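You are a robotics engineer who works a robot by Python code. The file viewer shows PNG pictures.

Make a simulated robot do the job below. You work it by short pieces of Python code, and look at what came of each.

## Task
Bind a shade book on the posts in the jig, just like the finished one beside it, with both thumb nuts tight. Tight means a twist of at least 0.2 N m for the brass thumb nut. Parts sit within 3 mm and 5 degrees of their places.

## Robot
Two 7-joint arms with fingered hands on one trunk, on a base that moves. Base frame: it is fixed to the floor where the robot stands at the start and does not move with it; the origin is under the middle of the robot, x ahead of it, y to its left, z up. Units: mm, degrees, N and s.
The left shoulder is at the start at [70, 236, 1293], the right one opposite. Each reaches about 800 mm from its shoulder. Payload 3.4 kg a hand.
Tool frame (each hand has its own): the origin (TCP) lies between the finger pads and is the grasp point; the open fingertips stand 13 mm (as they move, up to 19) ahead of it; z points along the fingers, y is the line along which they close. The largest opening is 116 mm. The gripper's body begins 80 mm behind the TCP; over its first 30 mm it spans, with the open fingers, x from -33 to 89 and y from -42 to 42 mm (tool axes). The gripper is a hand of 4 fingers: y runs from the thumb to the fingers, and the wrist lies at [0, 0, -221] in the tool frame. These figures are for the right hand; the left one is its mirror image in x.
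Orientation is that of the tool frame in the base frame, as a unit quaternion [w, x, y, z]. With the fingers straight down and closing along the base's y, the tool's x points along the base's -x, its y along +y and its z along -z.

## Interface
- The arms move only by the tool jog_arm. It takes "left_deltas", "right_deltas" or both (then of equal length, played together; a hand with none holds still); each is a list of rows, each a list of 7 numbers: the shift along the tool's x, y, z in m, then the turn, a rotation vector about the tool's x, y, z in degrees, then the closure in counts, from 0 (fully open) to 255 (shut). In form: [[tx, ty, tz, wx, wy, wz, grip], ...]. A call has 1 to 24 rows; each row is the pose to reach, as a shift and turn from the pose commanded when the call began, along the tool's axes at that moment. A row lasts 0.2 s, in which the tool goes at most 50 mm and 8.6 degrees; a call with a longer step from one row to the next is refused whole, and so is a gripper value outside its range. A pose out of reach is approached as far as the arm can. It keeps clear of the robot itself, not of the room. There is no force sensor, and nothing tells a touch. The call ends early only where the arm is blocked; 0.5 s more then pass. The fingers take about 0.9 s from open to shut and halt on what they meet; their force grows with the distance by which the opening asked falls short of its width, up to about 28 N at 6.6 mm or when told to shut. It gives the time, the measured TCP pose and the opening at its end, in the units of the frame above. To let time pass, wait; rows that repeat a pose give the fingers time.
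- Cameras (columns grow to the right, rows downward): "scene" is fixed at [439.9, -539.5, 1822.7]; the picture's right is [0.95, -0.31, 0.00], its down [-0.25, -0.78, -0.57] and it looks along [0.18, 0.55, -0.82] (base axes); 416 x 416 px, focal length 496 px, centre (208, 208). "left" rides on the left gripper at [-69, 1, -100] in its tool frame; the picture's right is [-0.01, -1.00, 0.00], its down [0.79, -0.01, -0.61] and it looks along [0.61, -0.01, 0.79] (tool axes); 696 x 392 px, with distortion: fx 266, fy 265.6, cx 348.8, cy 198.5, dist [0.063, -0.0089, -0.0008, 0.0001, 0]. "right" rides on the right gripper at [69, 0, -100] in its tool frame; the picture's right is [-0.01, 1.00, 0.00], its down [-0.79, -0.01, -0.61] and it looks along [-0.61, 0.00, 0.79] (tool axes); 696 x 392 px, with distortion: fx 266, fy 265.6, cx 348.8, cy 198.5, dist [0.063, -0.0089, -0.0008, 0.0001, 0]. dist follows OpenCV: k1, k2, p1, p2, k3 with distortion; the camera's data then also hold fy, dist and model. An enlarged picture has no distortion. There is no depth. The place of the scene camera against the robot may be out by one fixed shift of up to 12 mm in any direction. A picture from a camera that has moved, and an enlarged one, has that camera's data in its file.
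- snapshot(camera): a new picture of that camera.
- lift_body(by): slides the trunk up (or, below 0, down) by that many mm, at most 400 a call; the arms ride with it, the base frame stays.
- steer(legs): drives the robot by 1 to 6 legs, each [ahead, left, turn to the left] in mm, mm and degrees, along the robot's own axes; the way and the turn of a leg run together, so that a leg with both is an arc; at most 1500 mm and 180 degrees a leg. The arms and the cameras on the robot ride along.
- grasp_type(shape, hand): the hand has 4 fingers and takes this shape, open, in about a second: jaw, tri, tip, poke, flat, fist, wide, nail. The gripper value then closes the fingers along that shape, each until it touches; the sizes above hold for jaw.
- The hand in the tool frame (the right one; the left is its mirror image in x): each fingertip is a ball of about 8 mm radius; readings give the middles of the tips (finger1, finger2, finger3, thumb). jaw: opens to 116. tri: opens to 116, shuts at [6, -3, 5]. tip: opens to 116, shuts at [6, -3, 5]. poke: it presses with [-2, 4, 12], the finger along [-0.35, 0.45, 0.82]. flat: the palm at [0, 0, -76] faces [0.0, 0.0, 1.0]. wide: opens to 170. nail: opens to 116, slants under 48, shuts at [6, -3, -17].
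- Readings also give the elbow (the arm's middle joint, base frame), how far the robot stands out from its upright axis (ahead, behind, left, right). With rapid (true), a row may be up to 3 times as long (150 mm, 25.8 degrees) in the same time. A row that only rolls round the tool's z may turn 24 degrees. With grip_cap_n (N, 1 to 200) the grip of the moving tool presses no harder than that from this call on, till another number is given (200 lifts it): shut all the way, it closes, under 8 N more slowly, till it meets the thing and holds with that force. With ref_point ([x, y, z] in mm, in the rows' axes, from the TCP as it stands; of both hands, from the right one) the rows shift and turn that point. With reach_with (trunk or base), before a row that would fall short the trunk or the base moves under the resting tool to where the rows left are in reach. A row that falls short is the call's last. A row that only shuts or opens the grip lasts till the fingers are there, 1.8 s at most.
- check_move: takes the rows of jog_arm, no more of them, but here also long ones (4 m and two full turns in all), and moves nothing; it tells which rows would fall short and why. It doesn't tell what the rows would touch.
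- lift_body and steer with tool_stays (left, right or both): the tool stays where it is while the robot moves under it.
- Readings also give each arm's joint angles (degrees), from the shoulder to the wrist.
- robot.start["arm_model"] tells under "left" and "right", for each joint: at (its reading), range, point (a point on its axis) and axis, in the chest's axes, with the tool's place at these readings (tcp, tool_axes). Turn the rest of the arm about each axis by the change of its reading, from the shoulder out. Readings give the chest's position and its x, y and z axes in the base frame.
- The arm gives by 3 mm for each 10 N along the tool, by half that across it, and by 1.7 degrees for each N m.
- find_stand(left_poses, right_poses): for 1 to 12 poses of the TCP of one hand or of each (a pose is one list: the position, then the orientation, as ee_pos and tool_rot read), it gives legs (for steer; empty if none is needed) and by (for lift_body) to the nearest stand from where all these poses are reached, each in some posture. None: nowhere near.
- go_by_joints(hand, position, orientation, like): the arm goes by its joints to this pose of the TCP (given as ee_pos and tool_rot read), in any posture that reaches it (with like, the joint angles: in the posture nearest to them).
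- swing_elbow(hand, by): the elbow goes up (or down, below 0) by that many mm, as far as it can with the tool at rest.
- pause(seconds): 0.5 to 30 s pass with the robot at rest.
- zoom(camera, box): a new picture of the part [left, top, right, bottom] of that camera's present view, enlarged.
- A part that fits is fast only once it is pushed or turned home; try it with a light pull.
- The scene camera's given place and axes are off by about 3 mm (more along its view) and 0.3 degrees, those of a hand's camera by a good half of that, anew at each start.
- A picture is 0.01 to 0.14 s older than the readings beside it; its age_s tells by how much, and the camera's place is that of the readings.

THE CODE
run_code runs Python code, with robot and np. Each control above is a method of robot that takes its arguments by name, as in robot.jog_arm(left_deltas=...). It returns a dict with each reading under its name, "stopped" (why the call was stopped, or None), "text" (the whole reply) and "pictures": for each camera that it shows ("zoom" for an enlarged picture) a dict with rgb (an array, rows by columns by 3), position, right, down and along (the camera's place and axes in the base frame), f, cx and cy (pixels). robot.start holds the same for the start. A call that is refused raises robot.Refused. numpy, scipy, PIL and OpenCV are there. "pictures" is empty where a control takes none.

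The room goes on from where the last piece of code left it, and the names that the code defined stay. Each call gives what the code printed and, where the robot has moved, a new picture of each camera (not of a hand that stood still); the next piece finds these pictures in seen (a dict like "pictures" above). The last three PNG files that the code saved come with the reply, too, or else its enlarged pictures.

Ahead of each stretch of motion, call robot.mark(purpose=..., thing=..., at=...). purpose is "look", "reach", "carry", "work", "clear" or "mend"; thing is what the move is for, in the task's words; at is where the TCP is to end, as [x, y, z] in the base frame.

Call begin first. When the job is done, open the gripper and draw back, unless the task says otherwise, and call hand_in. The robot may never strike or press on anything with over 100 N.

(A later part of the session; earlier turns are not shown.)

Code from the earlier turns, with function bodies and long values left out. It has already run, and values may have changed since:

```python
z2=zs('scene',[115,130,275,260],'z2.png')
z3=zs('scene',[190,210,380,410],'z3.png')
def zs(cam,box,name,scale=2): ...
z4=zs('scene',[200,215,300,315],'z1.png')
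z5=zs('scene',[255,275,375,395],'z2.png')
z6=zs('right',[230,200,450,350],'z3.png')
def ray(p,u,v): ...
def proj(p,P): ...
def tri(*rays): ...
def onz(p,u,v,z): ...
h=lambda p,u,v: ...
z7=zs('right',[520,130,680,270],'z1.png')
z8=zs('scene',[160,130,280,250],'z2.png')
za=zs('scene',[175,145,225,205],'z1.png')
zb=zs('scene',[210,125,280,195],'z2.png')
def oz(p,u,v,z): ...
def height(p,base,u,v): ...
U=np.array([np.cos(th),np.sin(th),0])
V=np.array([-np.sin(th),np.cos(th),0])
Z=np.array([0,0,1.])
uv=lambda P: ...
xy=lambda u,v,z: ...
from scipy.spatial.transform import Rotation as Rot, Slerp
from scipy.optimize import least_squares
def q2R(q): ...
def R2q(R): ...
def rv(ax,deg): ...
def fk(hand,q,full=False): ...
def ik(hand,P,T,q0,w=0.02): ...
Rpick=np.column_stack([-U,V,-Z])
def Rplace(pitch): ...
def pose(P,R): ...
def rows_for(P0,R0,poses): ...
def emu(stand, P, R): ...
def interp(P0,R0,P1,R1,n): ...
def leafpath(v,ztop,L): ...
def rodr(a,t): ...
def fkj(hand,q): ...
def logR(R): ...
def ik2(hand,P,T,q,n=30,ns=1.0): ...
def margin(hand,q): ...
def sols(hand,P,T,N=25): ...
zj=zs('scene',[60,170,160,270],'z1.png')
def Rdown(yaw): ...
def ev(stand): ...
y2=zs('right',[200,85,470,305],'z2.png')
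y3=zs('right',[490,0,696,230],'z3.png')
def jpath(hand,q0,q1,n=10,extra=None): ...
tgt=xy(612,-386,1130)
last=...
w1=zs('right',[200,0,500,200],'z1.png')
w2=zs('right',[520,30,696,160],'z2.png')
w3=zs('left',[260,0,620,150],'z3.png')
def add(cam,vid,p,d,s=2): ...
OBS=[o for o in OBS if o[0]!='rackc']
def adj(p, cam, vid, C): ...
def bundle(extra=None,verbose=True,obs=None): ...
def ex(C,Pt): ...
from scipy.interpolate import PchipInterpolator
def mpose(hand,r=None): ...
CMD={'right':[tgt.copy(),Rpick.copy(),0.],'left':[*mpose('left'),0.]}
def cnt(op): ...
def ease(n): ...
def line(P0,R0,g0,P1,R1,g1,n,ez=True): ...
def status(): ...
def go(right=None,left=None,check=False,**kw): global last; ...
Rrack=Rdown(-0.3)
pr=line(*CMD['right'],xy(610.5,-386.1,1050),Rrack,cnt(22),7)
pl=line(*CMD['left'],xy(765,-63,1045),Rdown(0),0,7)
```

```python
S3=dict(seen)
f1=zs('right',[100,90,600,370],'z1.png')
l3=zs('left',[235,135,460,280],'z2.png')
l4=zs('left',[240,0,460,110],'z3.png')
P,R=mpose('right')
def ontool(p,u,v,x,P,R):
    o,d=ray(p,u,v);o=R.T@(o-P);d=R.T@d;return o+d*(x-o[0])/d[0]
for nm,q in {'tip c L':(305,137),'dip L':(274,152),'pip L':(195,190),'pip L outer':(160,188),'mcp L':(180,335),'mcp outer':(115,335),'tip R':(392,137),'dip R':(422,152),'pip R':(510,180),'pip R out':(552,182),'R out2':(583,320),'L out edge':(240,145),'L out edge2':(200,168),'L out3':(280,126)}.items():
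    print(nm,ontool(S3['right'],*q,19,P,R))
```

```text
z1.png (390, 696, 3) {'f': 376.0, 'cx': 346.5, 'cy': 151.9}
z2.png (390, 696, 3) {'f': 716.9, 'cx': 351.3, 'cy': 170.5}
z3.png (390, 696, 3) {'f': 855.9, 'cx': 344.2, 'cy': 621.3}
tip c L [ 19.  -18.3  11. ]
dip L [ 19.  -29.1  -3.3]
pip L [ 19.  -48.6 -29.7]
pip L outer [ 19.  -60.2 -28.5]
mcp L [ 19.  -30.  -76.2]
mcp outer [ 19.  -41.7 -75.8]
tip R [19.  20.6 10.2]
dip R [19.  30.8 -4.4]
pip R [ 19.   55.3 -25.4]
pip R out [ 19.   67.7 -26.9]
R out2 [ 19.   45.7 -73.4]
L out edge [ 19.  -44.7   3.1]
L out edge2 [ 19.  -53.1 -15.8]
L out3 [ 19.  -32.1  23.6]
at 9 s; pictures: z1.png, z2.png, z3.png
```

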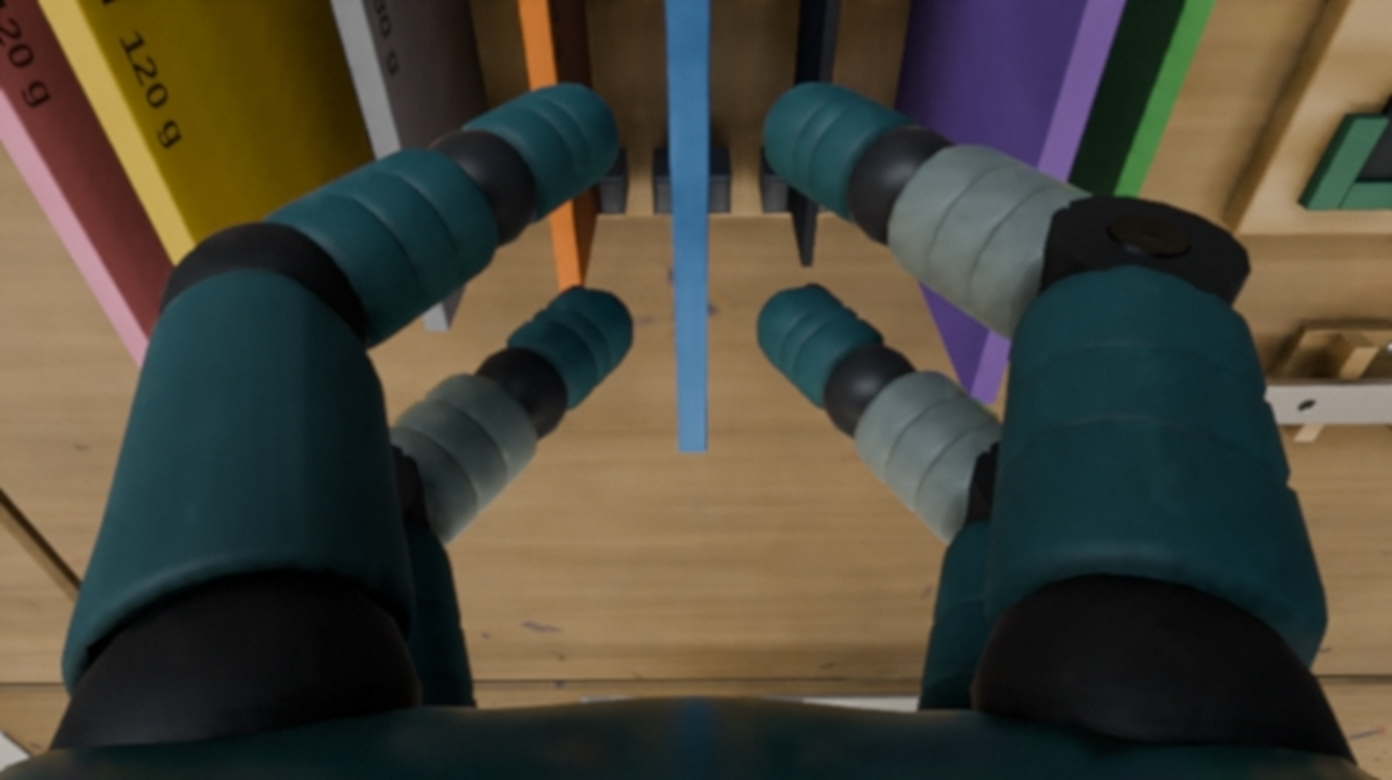

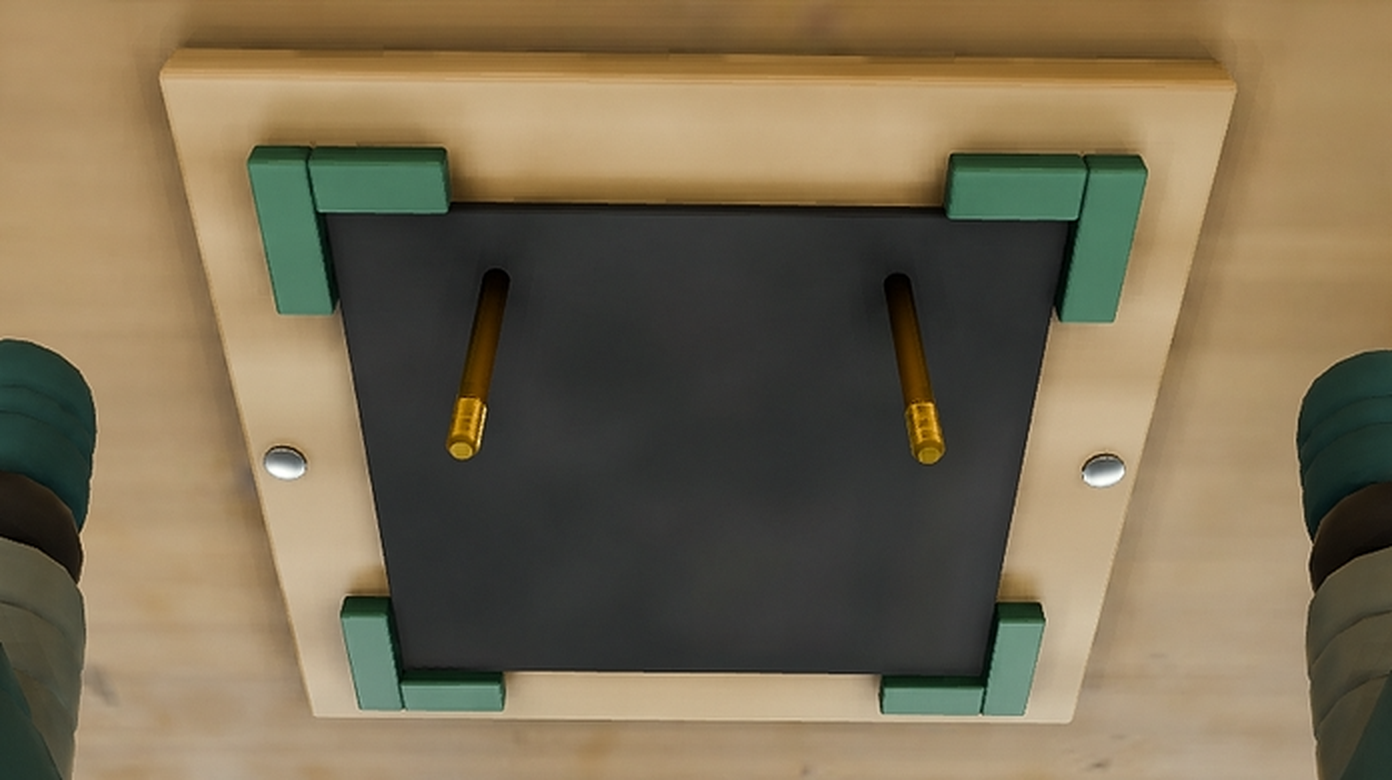

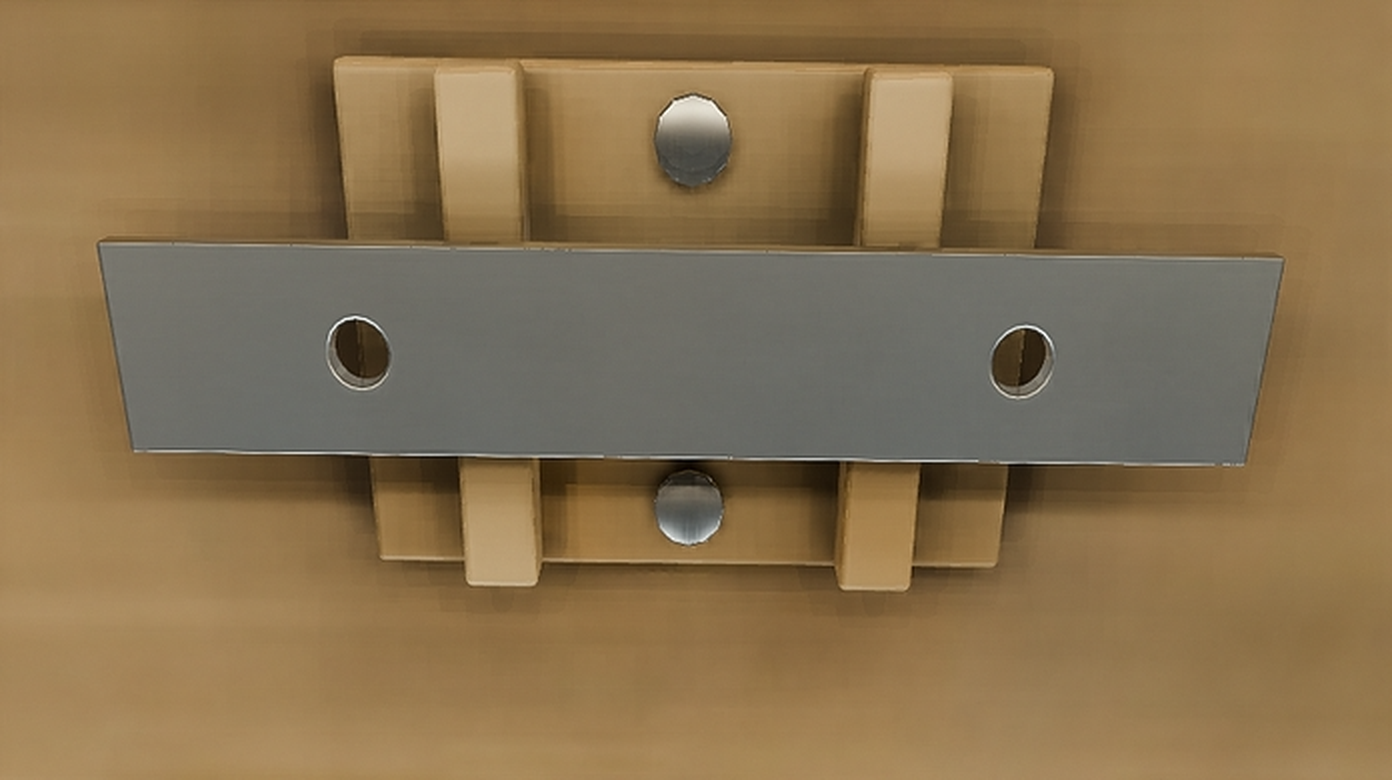

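```python
add('left','l3',l3,{'A':(461,450),'B':(928,455),'A0':(496,279),'B0':(897,285),'jsl':(285,462),'jsr':(1104,469),'jfl':(161,76),'jnl':(313,716),'jnr':(1072,722),'jfr':(1237,87)})
add('scene','s',z8,{'jfr':(567,523)})
add('left','l3',l4,{'s1':(98,243),'s2':(133,451),'s3':(1245,464),'s4':(1284,259),'sA':(358,353),'sB':(1022,362)})
add('scene','s',zb,{'s2':(130,197),'s1':(219,146),'s4':(669,581),'s3':(577,637),'sA':(265,258),'sB':(523,510)})
CAL,PT=bundle(ex)
robot.mark(purpose='reach',thing='sky leaf',at=xy(610.5,-386.1,1022).tolist())
p=line(*CMD['right'],xy(610.5,-386.1,1022),Rrack,cnt(22),3)
p+=[(p[-1][0],p[-1][1],255)]
go(p)
print(last['right_fingertips'])
```

```text
scene [4.47, -1.09, 11.89, 0.03, -0.06, 0.15]
right [0.45, -1.18, -0.28, 0.03, -0.04, 0.07]
left [0.15, -0.34, -1.14, -0.01, 0.08, -0.01]
l2 [-0.02, -0.02, -0.13, -0.0, -0.01, -0.01]
l3 [0.1, 0.04, 0.2, -0.02, 0.0, 0.03]
r0 [-0.22, -0.3, 0.21, -0.01, -0.09, -0.09]
r1 [0.49, 0.27, -0.22, -0.05, 0.02, 0.04]
r2 [-0.29, -0.01, -0.03, 0.03, 0.1, 0.0]
A [661.2 -21.6 952. ] [('s', 1.0), ('r1', 0.9), ('r2', 0.4), ('l3', 0.1)]
A0 [661.4 -21.6 899. ] [('s', 1.4), ('r1', 1.5), ('r2', 0.9), ('l3', 0.5)]
B [ 661.  -105.4  952. ] [('s', 1.0), ('r1', 0.1), ('r2', 0.7), ('l3', 0.4)]
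B0 [ 660.9 -105.4  899. ] [('s', 0.6), ('r2', 0.5), ('l3', 0.2)]
bf [ 682.2 -386.6 1026.1] [('s', 0.5), ('r1', 0.2), ('r2', 0.2)]
bn [ 538. -386. 1026.] [('s', 0.1), ('r0', 0.2), ('r1', 0.3)]
gf [ 682.4 -273.   978. ] [('s', 0.3), ('r0', 0.6), ('r1', 0.4), ('r2', 0.4)]
gn [ 538.4 -271.8  978. ] [('s', 0.5), ('r0', 0.2), ('r1', 0.9)]
jfl [705.3  39.8 894.3] [('s', 0.2), ('r0', 0.2), ('r1', 0.5), ('r2', 0.1), ('l3', 0.2)]
jfr [ 704.6 -167.7  894. ] [('l3', 0.2), ('s', 0.4)]
jnl [512.1  40.2 894.2] [('s', 1.4), ('r0', 0.3), ('l2', 0.3), ('l3', 1.0)]
jnr [ 511.2 -167.6  894.2] [('r1', 0.1), ('l2', 0.3), ('l3', 0.3)]
jsl [606.4  32.4 895.1] [('s', 0.2), ('r0', 0.3), ('l2', 0.3), ('l3', 0.1)]
jsr [ 605.7 -159.2  895.1] [('s', 0.9), ('r2', 0.6), ('l2', 0.4), ('l3', 0.6)]
kf [ 682.2 -348.7  946.1] [('s', 0.3), ('r0', 0.4), ('r1', 0.2), ('r2', 0.2)]
of [ 681.9 -424.5  962.3] [('s', 0.5), ('r1', 0.2), ('r2', 0.5)]
on [ 537.2 -423.7  962.3] [('s', 0.2), ('r0', 0.1), ('r1', 0.3)]
pf [ 682.3 -538.4  993.9] [('s', 0.3), ('r1', 0.5)]
pn [ 538.2 -537.7  993.9] [('s', 0.4), ('r0', 0.5)]
puf [ 682.7 -310.9 1010. ] [('s', 0.1), ('r0', 0.2), ('r1', 0.1), ('r2', 0.1)]
pun [ 538. -310. 1010.] [('s', 0.2), ('r0', 0.3), ('r1', 0.2)]
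s1 [802.7   8.1 905.5] [('l3', 0.2), ('s', 0.4)]
s2 [779.1   8.3 905.2] [('l3', 0.1), ('s', 0.2)]
s3 [ 778.7 -136.5  904.9] [('l3', 0.1), ('s', 0.2)]
s4 [ 802.2 -136.5  905. ] [('l3', 0.3), ('s', 0.7)]
sA [790.9 -22.2 905.6] [('l3', 0.1), ('s', 0.1)]
sB [ 790.6 -105.8  905.5] [('l3', 0.1), ('s', 0.1)]
sf [ 681.9 -462.3  977.9] [('s', 0.4), ('r0', 0.5), ('r1', 0.4), ('r2', 0.2)]
sn [ 537.5 -461.5  977.9] [('s', 0.3), ('r0', 0.5), ('r1', 0.1)]
yf [ 682.1 -500.5 1009.6] [('s', 0.1), ('r1', 0.6), ('r2', 0.3)]
yn [ 537.7 -499.5 1009.6] [('s', 0.3), ('r0', 0.3)]
right uv [ 610.3 -386.3 1021.6] err [-0.2 -0.2 -0.4] rot err [0.13, 0.09, 0.2] open 2.2 q [94.9, 40.9, -105.4, 91.3, -86.5, 77.7, 121.1]
left uv [ 764.2  -63.  1043.9] err [-0.8 -0.  -1.1] rot err [0.09, -0.13, 0.02] open 115.8 q [79.1, 32.2, -78.6, 77.4, -100.5, 93.2, -27.6]
t 11.8 stopped None chest [193.6, 14.6, 1294.8]
[[18.2, 10.3, 4.4], [-19.4, 9.6, 3.2], [-18.9, -7.1, 4.1], [18.9, -7.2, 4.0]]
at 12 s; pictures: scene, right
```

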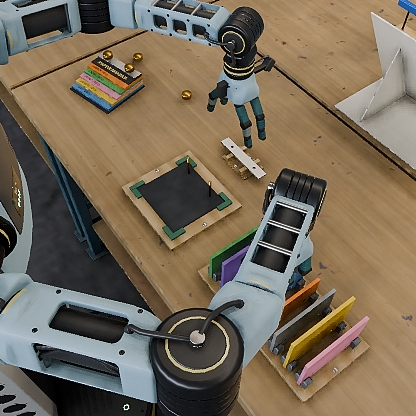

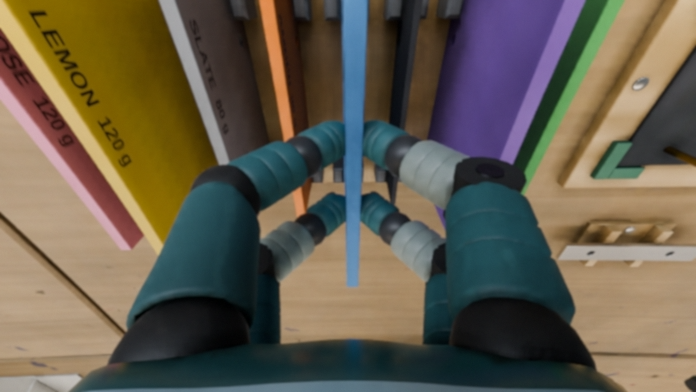

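```python
from scipy.interpolate import CubicSpline
from scipy.spatial.transform import RotationSpline
PM=(PT['A']+PT['B'])/2; YAWJ=-0.2
def Rpl(pitch,yaw=YAWJ): return rv(Z,yaw)@Rplace(pitch)
def box_dist(Q,lo,hi):
    d=np.maximum(np.maximum(np.array(lo)-Q,Q-np.array(hi)),0);return np.linalg.norm(d,axis=-1)
UVM=np.array([U,V,Z])
INRACK={'fern':(-272.4,978,7),'plum':(-310.4,1010,7),'cover':(-348.3,946,4),'amber':(-424.1,962.2,7),'slate':(-461.9,978,7),'lemon':(-500,1009.8,7),'rose':(-538,994,7)}
STACK=[]
def obstacles():
    ob={k:((538,v-t/2,894),(682.3,v+t/2,zt)) for k,(v,zt,t) in INRACK.items()}
    ob['table']=((435,-900,800),(1100,900,882.5));ob['jig']=((511,-168,880),(705,40,894.3));ob['board']=((535,-139,880),(677,12,899))
    ob['rackbase']=((528,-570,880),(692,-240,894))
    for i,(L,z0,z1) in enumerate(STACK): ob['st%d'%i]=((673-L,-136,z0),(673,9,z1))
    return ob
def hand_spheres(op):
    # (centre, radius) of the right hand in tool axes, for a given opening
    yt=op/2+8;a=np.array([30,-76.]);b=np.array([yt,4.]);d=np.linalg.norm(b-a);o=np.sqrt(max(44.8**2-d*d/4,0));n=np.array([(b-a)[1],-(b-a)[0]])/d
    k=(a+b)/2+o*n;S=[]
    for x in (19,-19):
        for s in (1,-1):
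            for t in np.linspace(0,1,6):
                c=b+(k-b)*t;S.append(([x,s*c[0],c[1]],8+3*t));c=k+(a-k)*t;S.append(([x,s*c[0],c[1]],11+t))
    for x in (-20,0,20):
        for y in (-30,0,30):
            for z in (-90,-110,-130): S.append(([x,y,z],13))
    S+=[([70,0,-100],22),([0,0,-165],50),([0,0,-221],55)]
    return np.array([s[0] for s in S],float),np.array([s[1] for s in S])
def leaf_pts(ztop,L):
    return np.array([[x,y,z] for x in np.linspace(-72,72,9) for y in (-3.5,3.5) for z in np.linspace(ztop,ztop+L,8)])
def clearance(path,leaf=None,op=7,skip=(),sub=3,posts=True):
    res={};ob=obstacles()
    if posts: ob['postA']=((658,-25,899),(664,-18.5,952));ob['postB']=((658,-108.5,899),(664,-102,952))
    pts=[]
    for a,b in zip(path[:-1],path[1:]): pts+=line(*a,*b,sub,ez=False)
    for i,(P,R,g) in enumerate(pts):
        c,r=hand_spheres(op if op is not None else max(115.8*(1-g/255),0));Q=(P+c@R.T)@UVM.T
        QL=None if leaf is None else (P+leaf@R.T)@UVM.T
        for k,(lo,hi) in ob.items():
            if k in skip: continue
            for nm,d in (('hand',(box_dist(Q,lo,hi)-r).min()),('leaf',1e9 if QL is None else box_dist(QL,lo,hi).min())):
                if d<res.get((nm,k),(1e9,))[0]: res[(nm,k)]=(round(float(d),1),round((i+1)/sub,1))
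    print('clear',sorted([(v,k) for k,v in res.items() if v[0]<30]))
def flow(keys,vmax=42,wmax=7.6,nmin=2):
    # keys: list of (P,R,g); smooth path through them, resampled into rows
    Ps=np.array([k[0] for k in keys]);gs=np.array([k[2] for k in keys],float)
    ang=[np.degrees(np.linalg.norm(logR(b[1]@a[1].T))) for a,b in zip(keys[:-1],keys[1:])]
    seg=np.maximum(np.linalg.norm(np.diff(Ps,axis=0),axis=1)/vmax,np.array(ang)/wmax)+1e-3
    s=np.r_[0,np.cumsum(seg)];Rm=keys[len(keys)//2][1]
    W=np.array([Rot.from_matrix(k[1]@Rm.T).as_rotvec() for k in keys])
    fP=PchipInterpolator(s,Ps@UVM.T);fW=PchipInterpolator(s,W@UVM.T);fg=PchipInterpolator(s,gs)
    ss=np.linspace(0,s[-1],600);PP=fP(ss);RR=Rot.from_rotvec(fW(ss)@UVM)
    c=np.r_[0,np.cumsum(np.maximum(np.linalg.norm(np.diff(PP,axis=0),axis=1)/vmax,np.degrees((RR[1:]*RR[:-1].inv()).magnitude())/wmax)+1e-9)]
    n=max(int(np.ceil(c[-1]+1.3)),nmin)
    w=np.ones(n);w[0]=0.55;w[-1]=0.35
    if n>3: w[-2]=0.8
    ts=np.interp(np.cumsum(w)/w.sum()*c[-1],c,ss)
    return [(fP(t)@UVM,Rot.from_rotvec(fW(t)@UVM).as_matrix()@Rm,float(np.clip(fg(t),0,255))) for t in ts]
def tcp_for(Hworld,R,Ht): return Hworld-R@np.array(Ht)
Ht=np.array([0,1.3,115.6])
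Rend=Rpl(6);Pend=tcp_for(PM+Z*18,Rend,Ht);print(uv(Pend))
sl=Slerp([0,1],Rot.from_matrix([Rrack,Rend]));SR=lambda t:sl(t).as_matrix()
keys=[tuple(CMD['right']),(xy(610.5,-386.1,1075),Rrack,255),(xy(606,-384,1140),SR(.04),255),(xy(585,-330,1160),SR(.3),255),(xy(560,-190,1110),SR(.65),255),(xy(548,-75,1035),SR(.95),255),(Pend,Rend,255)]
p=flow(keys);print(len(p))
LP=leaf_pts(-4.5,132)
clearance([tuple(CMD['right'])]+p,LP,skip=('rackbase',))
go(p,check=True)
q=np.array(last['right_joint angles']);CHP=np.array(last['chest position'])
for P,R,g in p:
    q,e,ps=ik2('right',P-CHP,R,q,n=6,ns=0.3);print(uv(P),q,round(e,1),uv(ps[3]+CHP))
```

```text
[546.  -63.1 980.8]
20
clear [((12.1, 6.0), ('leaf', 'plum')), ((14.8, 20.0), ('leaf', 'postA')), ((14.8, 20.0), ('leaf', 'postB')), ((19.5, 0.3), ('leaf', 'table'))]
right hand would fall short: row 12, 13, 14, 15, 16, 17, 18, 19, 20 (row 12: joint 4, 7 at its end (1 is at the shoulder); short by 11.0 mm and 3.0 degrees; another posture of the arm reaches the last pose; with reach_with the robot looks for a place from which the rows are in reach)
[ 610.5 -386.1 1044.4] [  96.7   41.3 -104.2   91.5  -85.    80.3  121. ] 0.0 [ 338.4 -514.4 1314.7]
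[ 610.4 -386.  1085.1] [ 100.4   41.8 -102.1   91.9  -82.2   84.7  120.8] 0.0 [ 334.8 -515.1 1329.9]
[ 608.  -385.  1125.7] [104.   43.5 -99.7  93.  -79.3  87.7 122. ] 0.0 [ 326.  -518.6 1343.6]
[ 602.4 -379.1 1147.6] [105.6  47.8 -97.5  97.5 -77.6  85.7 126.9] 0.0 [ 307.3 -529.1 1347. ]
[ 597.2 -367.2 1154.1] [105.7  52.2 -96.2 103.5 -77.6  81.  133.2] 0.0 [ 289.1 -538.9 1343.8]
[ 592.2 -353.4 1157.9] [105.3  56.3 -95.2 109.6 -78.6  75.6 140.2] 0.0 [ 271.8 -546.8 1339.2]
[ 587.4 -338.2 1159.7] [104.6  60.  -94.5 116.  -81.   69.7 147.8] 0.0 [ 255.6 -553.1 1333.9]
[ 582.5 -320.6 1159.3] [103.7  63.3 -94.4 122.6 -85.3  63.5 156.7] 0.0 [ 241.7 -557.7 1328.3]
[ 577.6 -298.4 1154.4] [102.1  65.3 -95.  129.5 -93.   57.1 168.4] 0.0 [ 233.2 -560.3 1322.1]
[ 572.7 -272.5 1145.7] [  96.    65.7  -92.6  136.1 -106.1   53.2  172. ] 59.6 [ 233.1 -561.4 1308.4]
[ 568.  -244.8 1134.7] [  78.6   63.6  -80.9  141.7 -123.8   55.8  172. ] 135.9 [ 241.6 -558.7 1270.7]
[ 563.7 -217.  1122.5] [  50.7   55.7  -62.   144.  -142.3   64.8  172. ] 160.8 [ 247.2 -538.9 1195.1]
[ 560.1 -190.8 1110.4] [   9.1   28.6  -37.7  144.  -164.    76.6  172. ] 53.4 [ 199.7 -421.7 1053.3]
[ 557.1 -165.5 1099.2] [  -8.4   15.1  -39.6  144.  -164.    70.1  172. ] 125.6 [ 144.3 -338.  1025.8]
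[ 554.6 -139.8 1087.7] [ -22.3    6.4  -43.6  144.  -164.    60.8  171.3] 211.0 [  93.8 -276.1 1033.5]
[ 552.2 -114.4 1074.2] [ -42.6   -8.   -44.8  143.9 -164.    43.2  154. ] 213.7 [  38.2 -184.8 1083.5]
[ 549.9  -90.7 1056.3] [ -60.1  -23.   -42.3  128.3 -164.    13.9  111.4] 23.5 [  26.  -110.7 1154.4]
[ 547.5  -71.8 1026.7] [ -53.7  -20.7  -41.1  117.  -155.1   -2.6  108.8] 0.0 [  35.4 -124.5 1129.7]
[546.4 -65.  994.9] [ -46.2  -15.9  -40.8  108.3 -147.2  -13.2  109.7] 0.0 [  44.5 -150.3 1100.6]
[546.  -63.1 980.8] [ -42.5  -13.4  -41.6  104.4 -142.5  -17.8  109.2] 0.0 [  50.8 -164.  1087.3]
at 12 s; pictures: scene
```

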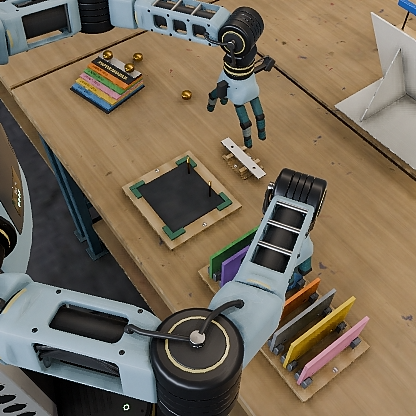

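```python
qa,e,_=ik2('right',xy(610.5,-386.1,1150)-CHP,Rrack,last['right_joint angles'],n=8,ns=0.0);print(qa,e)
qb,e,_=ik2('right',Pend+Z*25-CHP,Rend,[5,13,-78,98,-90,-60,96],n=40);print(qb,e)
jpath('right',qa,qb,extra=[(72,0,127),(-72,0,127),(0,0,-221)])
```

```text
[106.5  41.  -99.2  89.8 -77.5  91.9 119.8] 1.6409644393236833e-13
[ -1.6  12.4 -76.6 109.2 -77.7 -60.1  78.7] 2.2127402718599187e-11
0.0 tcp [ 610.5 -386.1 1150. ] z [0.0, -0.0, -1.0] el [ 333.  -511.  1355.1] [ 538.5 -385.7 1023. ] [ 682.5 -386.5 1023. ] [ 610.5 -386.1 1371. ]
0.1 tcp [ 630.4 -309.6 1083.1] z [0.06, 0.21, -0.98] el [ 350.9 -504.8 1315.2] [ 567.4 -292.3  952.6] [ 709.7 -274.   965.8] [ 616.3 -355.7 1298.8]
0.2 tcp [ 633.7 -226.7 1033.2] z [0.11, 0.43, -0.89] el [ 361.1 -495.6 1271.9] [ 578.9 -184.9  904.5] [ 717.1 -158.3  934.9] [ 608.7 -322.5 1230.8]
0.3 tcp [ 625.4 -145.2 1004.3] z [0.16, 0.64, -0.75] el [ 363.  -483.4 1226.9] [579.  -74.6 885.3] [713.  -52.6 933.2] [ 589.5 -287.2 1169.9]
0.4 tcp [612.1 -73.6 996.3] z [0.23, 0.8, -0.55] el [ 356.2 -468.1 1182.1] [576.7  25.9 895.5] [706.7  30.5 957.2] [ 560.6 -250.7 1118.1]
0.5 tcp [ 599.7  -19.2 1004.7] z [0.34, 0.88, -0.33] el [ 340.9 -449.6 1139.6] [580.3 104.4 929.4] [705.3  81.3 996.9] [ 524.6 -214.1 1076.9]
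0.6 tcp [ 591.7   13.  1021.2] z [0.49, 0.87, -0.12] el [ 317.5 -428.2 1101.3] [595.3 151.4 974.9] [ 711.6   94.5 1037.9] [ 484.2 -178.3 1047. ]
0.7 tcp [ 587.9   21.2 1036.3] z [0.66, 0.75, 0.04] el [ 287.  -404.3 1069. ] [ 621.6  161.9 1016.4] [ 722.    71.  1065.4] [ 441.9 -144.5 1028.4]
0.8 tcp [ 584.1    7.4 1041.2] z [0.83, 0.55, 0.1] el [ 250.6 -378.3 1044.2] [ 652.2  136.5 1038.6] [ 727.3   17.1 1068.1] [ 400.2 -113.4 1020.1]
0.9 tcp [ 572.9  -23.2 1030.9] z [0.96, 0.28, 0.05] el [ 209.9 -350.8 1028.2] [ 674.4   81.7 1031.3] [ 714.7  -56.2 1042. ] [ 361.2  -85.8 1020.9]
1.0 tcp [ 546.   -63.1 1005.8] z [0.99, -0.0, -0.1] el [ 166.8 -322.4 1021.8] [672.5   8.5 992.5] [ 672.  -135.5  992.5] [ 326.2  -62.3 1028.9]
at 12 s; pictures: none, as the robot has not moved
```

```python
_obst=obstacles
def obstacles():
    ob=_obst()
    if LEFTBOX: ob['lefthand']=((728,-140,1028),(860,14,1400))
    return ob
LEFTBOX=True
def Rmid(roll,yaw): return rv(Z,-yaw)@rv(U,roll)@Rpick
def simq(p,q,ns=0.15,show=False,hand='right'):
    q=np.array(q,float);out=[];em=0
    for P,R,g in p:
        q,e,ps=ik2(hand,P-CHP,R,q,n=7,ns=ns);out.append(q);em=max(em,e)
        if show: print(uv(P),q,round(e,1),uv(ps[3]+CHP))
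    out=np.array(out)
    print('rows',len(p),'err',round(em,1),'margin',round(min(margin(hand,x) for x in out)),'maxstep',round(abs(np.diff(out,axis=0)).max()),'end',out[-1])
    return out
for nm,mid in {
 'a':[(xy(612,-370,1140),Rmid(8,0)),(xy(620,-260,1130),Rmid(42,8)),(xy(605,-120,1070),Rmid(72,32)),(xy(570,-62,1030),Rmid(87,66))],
 'b':[(xy(612,-370,1140),Rmid(8,0)),(xy(612,-250,1120),Rmid(45,5)),(xy(595,-100,1050),Rmid(78,25)),(xy(570,-50,1025),Rmid(88,62))],
 'c':[(xy(612,-370,1140),Rmid(8,0)),(xy(612,-250,1110),Rmid(40,12)),(xy(595,-120,1055),Rmid(68,40)),(xy(570,-70,1022),Rmid(85,70))]}.items():
    keys=[tuple(CMD['right']),(xy(610.5,-386.1,1075),Rrack,255)]+[(a,b,255) for a,b in mid]+[(Pend,Rend,255)]
    p=flow(keys);print(nm)
    clearance([tuple(CMD['right'])]+p,LP,skip=('rackbase',))
    go(p[:24],check=True);simq(p,last['right_joint angles'],show=nm=='b')
```

```text
a
clear [((0.0, 13.0), ('leaf', 'lefthand')), ((5.7, 4.7), ('leaf', 'plum')), ((14.8, 23.0), ('leaf', 'postA')), ((14.8, 23.0), ('leaf', 'postB')), ((19.4, 0.3), ('leaf', 'table'))]
every row is in reach
rows 23 err 0.0 margin 20 maxstep 21 end [  40.     8.3 -114.2  104.4  -50.   -93.4   99.9]
b
clear [((4.9, 4.7), ('leaf', 'plum')), ((5.2, 17.0), ('leaf', 'lefthand')), ((14.8, 24.0), ('leaf', 'postA')), ((14.8, 24.0), ('leaf', 'postB')), ((19.4, 0.3), ('leaf', 'table'))]
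every row is in reach
[ 610.5 -386.1 1044.3] [  96.8   41.3 -104.3   91.5  -85.    80.2  121. ] 0.0 [ 338.4 -514.4 1314.8]
[ 610.6 -385.6 1084.9] [ 100.4   41.8 -102.1   91.7  -82.    84.7  120.6] 0.0 [ 335.1 -514.9 1329.9]
[ 611.5 -378.3 1124.8] [103.   42.1 -99.   90.  -76.7  88.  118.8] 0.0 [ 332.  -515.1 1341.1]
[ 612.  -362.  1139.7] [102.2  43.  -96.2  88.7 -71.1  87.4 117.1] 0.0 [ 329.1 -517.5 1339. ]
[ 612.  -341.2 1137.4] [ 99.6  44.  -94.2  88.9 -66.6  84.2 116.6] 0.0 [ 326.7 -520.7 1329.5]
[ 612.  -318.2 1133.8] [ 96.5  44.9 -92.4  89.6 -62.4  80.2 116.3] 0.0 [ 324.5 -523.5 1318.5]
[ 612.  -293.6 1129.3] [ 93.   45.7 -90.8  90.9 -58.4  75.5 116. ] 0.0 [ 322.4 -525.8 1306.1]
[ 612.  -267.6 1124. ] [ 89.   46.2 -89.3  92.6 -54.8  70.1 115.5] 0.0 [ 320.3 -527.3 1292.2]
[ 611.9 -240.1 1117.3] [ 84.5  46.6 -87.9  94.7 -51.6  63.7 114.5] 0.0 [ 318.2 -527.9 1276.5]
[ 610.3 -211.3 1106.4] [ 79.2  46.9 -86.8  97.7 -49.3  55.7 113. ] 0.0 [ 314.4 -527.9 1258.1]
[ 607.7 -182.1 1093. ] [ 73.1  46.9 -85.9 100.9 -47.4  46.7 110.7] 0.0 [ 309.9 -526.3 1237. ]
[ 604.2 -153.1 1078.2] [ 66.2  46.1 -85.  103.7 -45.9  37.2 107.2] 0.0 [ 304.9 -521.8 1212.9]
[ 600.1 -125.  1063.2] [ 58.4  44.6 -83.6 106.2 -44.8  27.4 102.8] 0.0 [ 298.4 -513.7 1185.6]
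[ 595.1 -100.5 1050.3] [ 50.9  42.9 -82.6 109.  -45.3  16.7  99. ] 0.0 [ 289.4 -503.9 1159.6]
[ 590.3  -83.8 1043.4] [ 46.6  41.7 -84.2 112.7 -47.8   4.2  98. ] 0.0 [ 282.7 -496.8 1144.1]
[ 585.8  -71.  1039.1] [ 43.1  39.8 -86.5 115.4 -50.2  -8.1  96.6] 0.0 [ 278.7 -487.6 1129.9]
[ 581.2  -60.9 1035.7] [ 38.8  37.1 -87.8 116.9 -52.6 -19.5  94.2] 0.0 [ 273.7 -474.1 1112.5]
[ 576.5  -53.8 1031.9] [ 33.4  33.6 -88.1 117.1 -56.1 -29.5  92.1] 0.0 [ 265.4 -456.2 1092.4]
[ 571.4  -50.2 1026.7] [ 27.8  29.9 -88.  116.2 -60.6 -38.4  91. ] 0.0 [ 254.6 -435.7 1073.4]
[ 565.6  -50.3 1018.8] [ 22.7  26.2 -88.  114.3 -64.8 -46.7  90.2] 0.0 [ 243.1 -414.3 1057.4]
[ 559.6  -51.8 1008.2] [ 18.1  22.2 -88.1 111.7 -67.9 -54.5  88.8] 0.0 [ 232.3 -391.5 1044.4]
[553.3 -55.5 996. ] [ 13.9  18.2 -87.8 108.5 -70.3 -61.7  87.5] 0.0 [ 221.9 -368.6 1034.5]
[548.2 -60.3 985.5] [ 10.9  15.2 -87.2 105.7 -72.  -66.9  86.8] 0.0 [ 213.8 -350.9 1028.8]
[546.  -63.1 980.8] [  9.5  13.9 -86.7 104.4 -72.8 -69.   86.6] 0.0 [ 209.9 -343.4 1026.7]
rows 24 err 0.0 margin 27 maxstep 12 end [  9.5  13.9 -86.7 104.4 -72.8 -69.   86.6]
c
clear [((2.5, 4.7), ('leaf', 'plum')), ((9.7, 17.0), ('leaf', 'lefthand')), ((14.8, 22.0), ('leaf', 'postA')), ((14.8, 22.0), ('leaf', 'postB')), ((19.4, 0.3), ('leaf', 'table'))]
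every row is in reach
rows 22 err 25.7 margin 0 maxstep 35 end [ -45.1  -16.3  -39.6  104.4 -155.2  -16.   119.3]
at 12 s; pictures: scene
```

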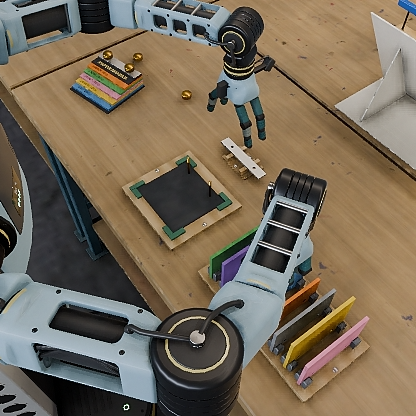

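```python
mid=[(xy(610.5,-379,1150),Rmid(6,0)),(xy(604,-255,1122),Rmid(45,4)),(xy(578,-105,1045),Rmid(78,24)),(xy(553,-55,1010),Rmid(88,62))]
keys=[tuple(CMD['right']),(xy(610.5,-386.1,1095),Rrack,255)]+[(a,b,255) for a,b in mid]+[(Pend,Rend,255)]
p=flow(keys,vmax=45,wmax=8.0)
clearance([tuple(CMD['right'])]+p,LP,skip=('rackbase',))
ok=go(p[:24],check=True);simq(p,last['right_joint angles'],show=True);
```

```text
clear [((13.1, 5.0), ('leaf', 'plum')), ((14.8, 23.0), ('leaf', 'postA')), ((14.8, 23.0), ('leaf', 'postB')), ((20.1, 0.3), ('leaf', 'table')), ((27.7, 16.3), ('leaf', 'lefthand'))]
every row is in reach
[ 610.5 -386.1 1046.3] [  97.    41.4 -104.2   91.5  -84.9   80.4  121. ] 0.0 [ 338.3 -514.4 1315.6]
[ 610.5 -386.1 1090.5] [ 101.    41.7 -101.9   91.7  -81.8   85.4  120.7] 0.0 [ 334.9 -514.6 1332.3]
[ 610.5 -383.2 1134.6] [104.3  42.1 -99.   90.  -76.9  89.5 118.8] 0.0 [ 331.  -514.6 1346.1]
[ 610.3 -370.9 1149.3] [103.5  43.5 -96.2  88.3 -71.1  89.  116.5] 0.0 [ 326.2 -518.5 1343.4]
[ 609.5 -349.7 1145.6] [100.7  44.8 -94.2  88.7 -66.3  85.6 115.9] 0.0 [ 322.9 -522.6 1333. ]
[ 608.3 -324.6 1140.2] [ 97.3  45.9 -92.4  89.8 -61.7  81.2 115.7] 0.0 [ 320. -526. 1321.]
[ 606.8 -297.2 1133.6] [ 93.4  46.9 -90.7  91.6 -57.5  76.  115.3] 0.0 [ 317.2 -528.8 1307.3]
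[ 605.  -268.4 1125.9] [ 88.9  47.7 -89.2  93.8 -53.6  70.  114.4] 0.0 [ 314.4 -530.8 1291.8]
[ 602.4 -238.5 1116.2] [ 83.7  48.3 -87.9  96.6 -50.2  62.8 112.9] 0.0 [ 310.9 -531.9 1274.1]
[ 598.5 -207.5 1102.4] [ 77.6  48.9 -87.  100.3 -47.7  53.9 110.9] 0.0 [ 305.3 -532.3 1253.7]
[ 593.5 -176.4 1086.5] [ 70.6  48.9 -86.2 103.9 -45.7  43.9 107.7] 0.0 [ 299.3 -530.3 1230.5]
[ 587.9 -145.7 1069.4] [ 62.6  48.  -85.1 107.1 -43.9  33.5 103.2] 0.0 [ 292.5 -524.7 1203.6]
[ 581.4 -116.9 1052.4] [ 53.4  46.2 -83.3 109.7 -42.8  22.8  97.5] 0.0 [ 283.1 -515.1 1173.1]
[ 574.6  -95.6 1039.4] [ 45.6  44.8 -82.6 113.3 -44.2  10.8  93.8] 0.0 [ 270.7 -505.4 1148.3]
[ 568.6  -80.6 1031.4] [ 38.4  43.  -81.9 116.4 -46.9  -0.8  90.7] 0.0 [ 257.5 -493.8 1125.8]
[ 563.3  -69.1 1025.3] [ 29.9  40.1 -80.1 118.  -51.3 -10.9  87.8] 0.0 [ 240.8 -476.2 1100.6]
[ 558.5  -60.7 1019.7] [ 21.1  36.1 -77.8 118.1 -58.  -19.3  86.4] 0.0 [ 220.6 -452.7 1075.8]
[ 554.6  -55.7 1013.6] [ 13.4  31.6 -76.2 116.8 -66.2 -26.8  87. ] 0.0 [ 200.9 -426.2 1055.9]
[ 551.6  -55.  1006.1] [  7.8  27.2 -75.9 114.4 -73.1 -34.5  88.3] 0.0 [ 185.7 -400.8 1042.4]
[549.2 -55.6 998.1] [  3.7  22.5 -76.2 111.6 -76.9 -42.5  87.4] 0.0 [ 175.6 -375.2 1032.8]
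[547.3 -57.7 990.1] [  0.3  17.7 -76.1 108.5 -79.3 -50.1  85.6] 0.0 [ 167.8 -348.8 1026. ]
[546.3 -61.1 983.6] [ -2.1  13.7 -75.8 105.7 -80.8 -55.7  84.3] 0.0 [ 163.3 -327.7 1022.6]
[546.  -63.1 980.8] [ -3.   12.  -75.5 104.4 -81.4 -58.1  83.8] 0.0 [ 161.9 -318.7 1021.7]
rows 23 err 0.0 margin 25 maxstep 12 end [ -3.   12.  -75.5 104.4 -81.4 -58.1  83.8]
at 12 s; pictures: scene
```

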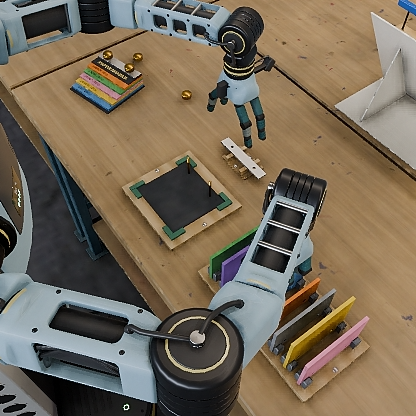

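```python
mid=[(xy(610.5,-379,1152),Rmid(6,0)),(xy(604,-255,1124),Rmid(45,4)),(xy(576,-108,1052),Rmid(78,24)),(xy(552,-62,1022),Rmid(88,62))]
keys=[tuple(CMD['right']),(xy(610.5,-386.1,1098),Rrack,255)]+[(a,b,255) for a,b in mid]+[(Pend+Z*30,Rend,255)]
p=flow(keys,vmax=45,wmax=8.0)
clearance([tuple(CMD['right'])]+p,LP,skip=('rackbase',))
if len(p)<=24 and go(p,check=True):
    robot.mark(purpose='carry',thing='sky leaf',at=p[-1][0].tolist())
    go(p);print(last['right_fingertips'])
```

```text
clear [((15.1, 5.0), ('leaf', 'plum')), ((20.1, 0.3), ('leaf', 'table')), ((26.9, 16.7), ('leaf', 'lefthand'))]
every row is in reach
right uv [ 545.9  -62.9 1010.8] err [-0.1  0.1  0. ] rot err [0.06, 0.26, -0.22] open 2.6 q [1.5, 13.0, -79.3, 110.7, -75.0, -63.5, 77.7]
left uv [ 762.4  -61.8 1044.6] err [-2.6  1.2 -0.4] rot err [0.09, -0.13, 0.02] open 115.8 q [79.2, 31.9, -78.5, 76.9, -100.4, 93.4, -27.8]
t 17.2 stopped None chest [191.6, 15.5, 1293.2]
[[18.2, 10.3, 4.4], [-19.5, 9.3, 4.1], [-19.3, -7.0, 2.7], [19.1, -6.9, 2.7]]
at 17 s; pictures: scene, right
```

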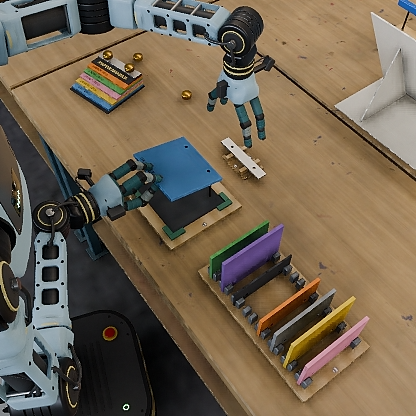

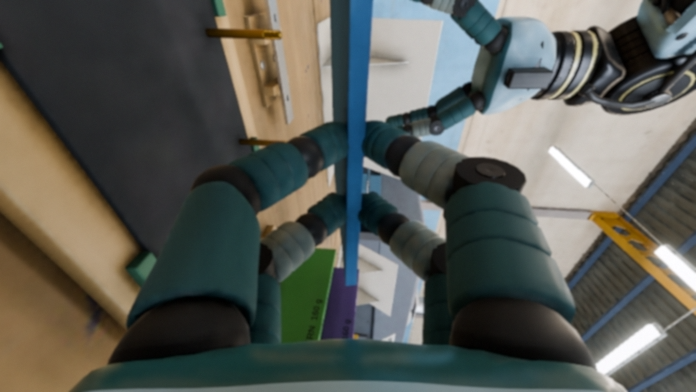

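```python
a1=zs('left',[215,150,480,360],'z1.png')
a2=zs('scene',[95,125,235,245],'z2.png')
a3=zs('right',[180,0,520,300],'z3.png')
```

```text
z1.png (390, 696, 3) {'f': 500.4, 'cx': 350.3, 'cy': 91.0}
z2.png (416, 416, 3) {'f': 1474.4, 'cx': 335.8, 'cy': 276.3}
z3.png (390, 696, 3) {'f': 353.1, 'cx': 346.5, 'cy': 255.6}
at 17 s; pictures: z1.png, z2.png, z3.png
```

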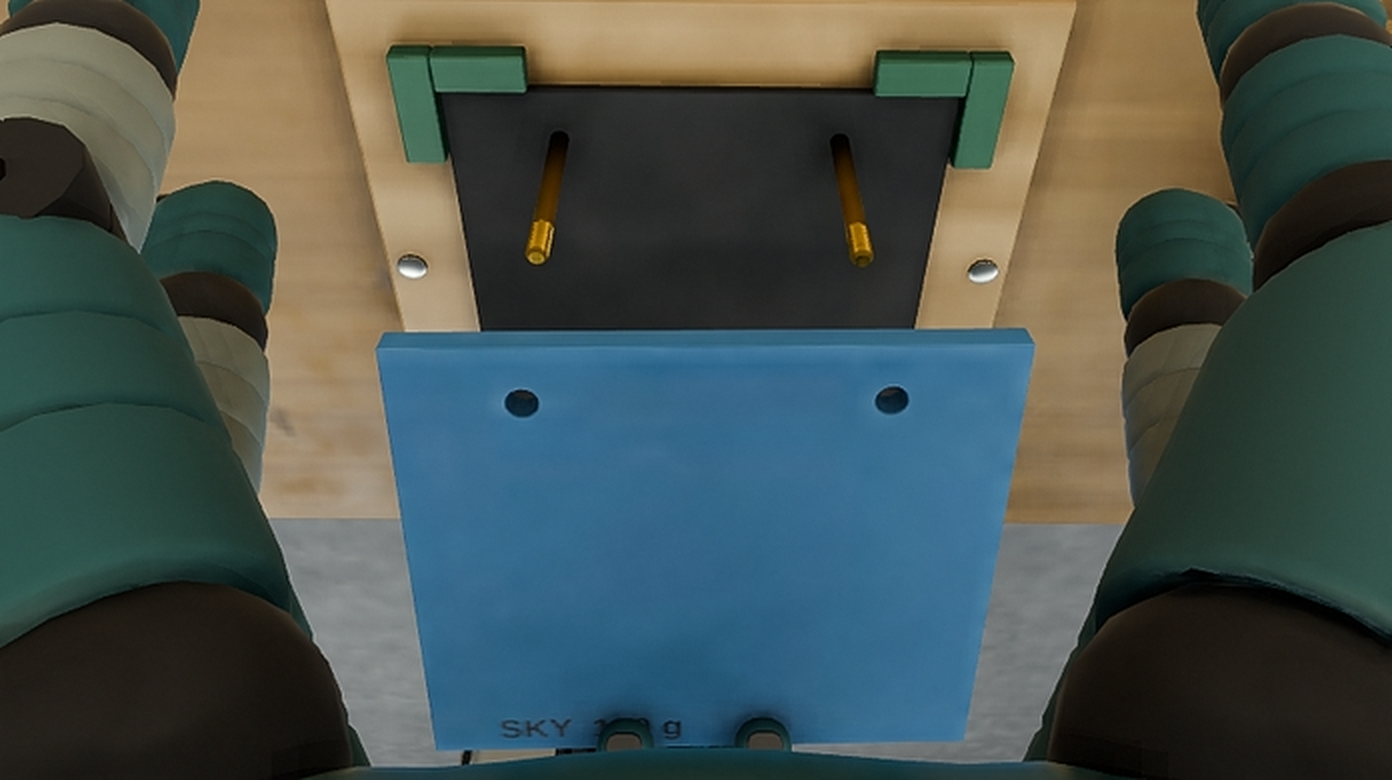

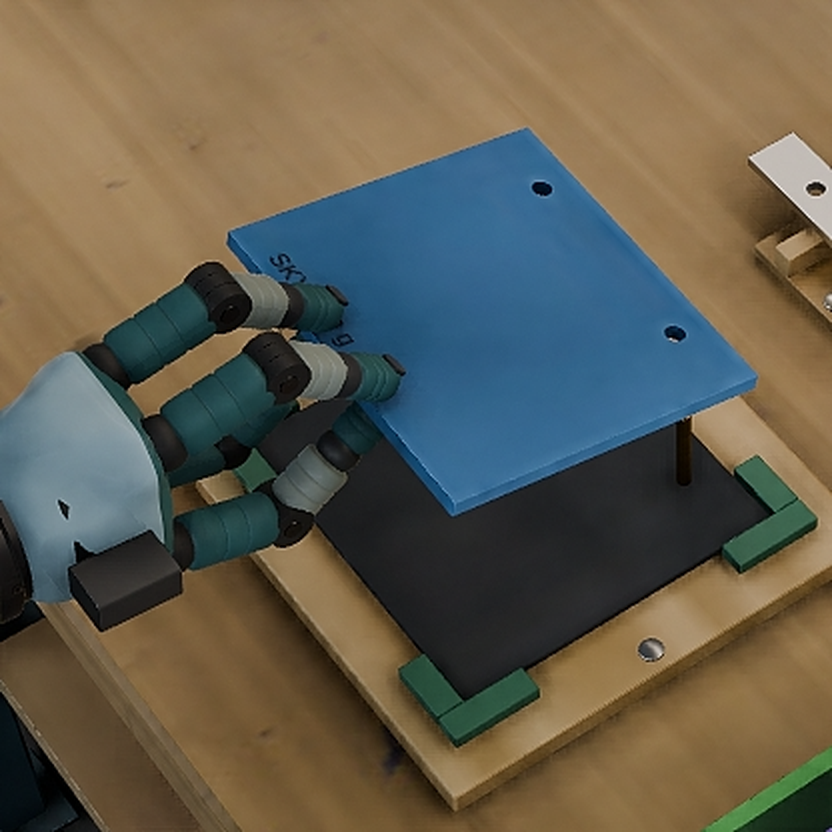

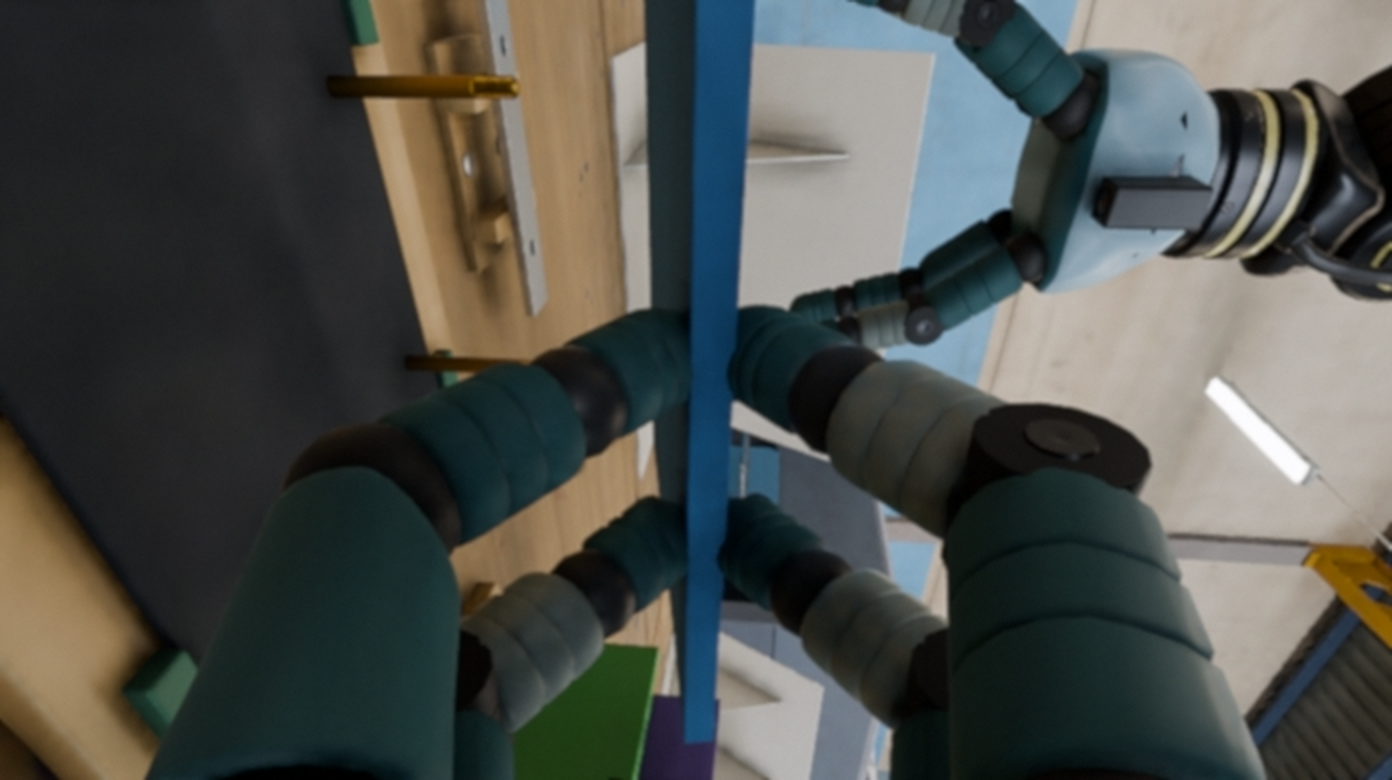

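```python
def SC(p): return adj(p,'scene','s',CAL)
def LC(p,known,cam='left',s=2):
    def f(d):
        q=adj(p,cam,'x',{**CAL,'x':d})
        return np.r_[np.concatenate([(proj(q,PT[k])-np.array(v)/s)/0.4 for k,v in known.items()]),d/np.array([.5]*3+[.1]*3)] if known else d
    sres=least_squares(f,np.zeros(6));print('cam fix',np.round(sres.x,2).tolist(),'res',np.round(abs(sres.fun[:-6]).max()*0.4,2) if known else '')
    return adj(p,cam,'x',{**CAL,'x':sres.x})
def stereo(pl,ps,d):
    P,R=mpose('right');out={}
    for k,(a,b) in d.items():
        X,e=tri(h(pl,*a),h(ps,*b));out[k]=X;print(k,uv(X),e,'tool',R.T@(X-P))
    return out
pl_=LC(a1,{'A':(536,258),'B':(863,260),'jsl':(412,266),'jsr':(983,270),'A0':(559,139),'B0':(840,142)})
M=stereo(pl_,SC(a2),{'hA':((521,403),(541,188)),'hB':((892,400),(675,334)),'cFL':((376,349),(527,128)),'cFR':((1034,345),(757,377)),'cNL':((437,749),(229,232)),'cNR':((965,740),(455,502)),'cFRb':((1027,329),(756,389))})
print('posts',uv(PT['A']),uv(PT['B']))
print('hole dia',np.linalg.norm(oz(pl_,504.5,403,M['hA'][2])-oz(pl_,539,403,M['hA'][2])))
P,R=mpose('right')
for nm,q,x in [('upper pip hub',(285,383),-19-9),('upper pip hub2',(230,313),19-9),('lower pip hub',(290,529),-19-9),('upper nail',(394,364),-19)]:
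    print(nm,ontool(SC(a2),q[0]/2,q[1]/2,x,P,R))
pr_=adj(a3,'right','x',CAL)
print('hub R cam',ontool(pr_,1062/2,437/2,28,P,R),ontool(pr_,1150/2,460/2,28,P,R),ontool(pr_,974/2,440/2,28,P,R))
print('lower knuckle edge',ontool(pr_,287/2,480/2,19,P,R),ontool(pr_,460/2,500/2,19,P,R))
```

```text
cam fix [-0.33, -0.06, 0.68, -0.1, 0.14, -0.07] res 0.36
hA [656.1 -23.2 995.3] [0.2, 0.2] tool [ 40.6  -3.4 110.9]
hB [ 655.4 -107.3  993.2] [0.0, 0.0] tool [-43.6  -5.5 111. ]
cFL [670.7   7.2 992.6] [0.0, 0.0] tool [ 71.   -4.6 125.5]
cFR [ 669.1 -137.9  988.9] [0.0, 0.0] tool [-74.   -8.2 125.3]
cNL [ 542.7    7.4 1020.5] [0.1, 0.1] tool [70.3  9.1 -4.8]
cNR [ 541.5 -137.7 1017.5] [0.3, 0.3] tool [-74.8   6.3  -4.6]
cFRb [ 668.3 -138.2  983.1] [0.2, 0.2] tool [-74.4 -14.1 125.2]
posts [661.2 -21.6 952. ] [ 661.  -105.4  952. ]
hole dia 7.750583653369431
upper pip hub [-28.   43.4 -41.5]
upper pip hub2 [ 10.   41.1 -39.4]
lower pip hub [-28.  -32.7 -40.8]
upper nail [-19.  16.   7.]
hub R cam [ 28.   43.6 -32.8] [ 28.   51.1 -37.8] [ 28.   33.4 -33.3]
lower knuckle edge [ 19.  -51.2 -27. ] [ 19.  -27.6 -31.7]
at 17 s; pictures: none, as the robot has not moved
```

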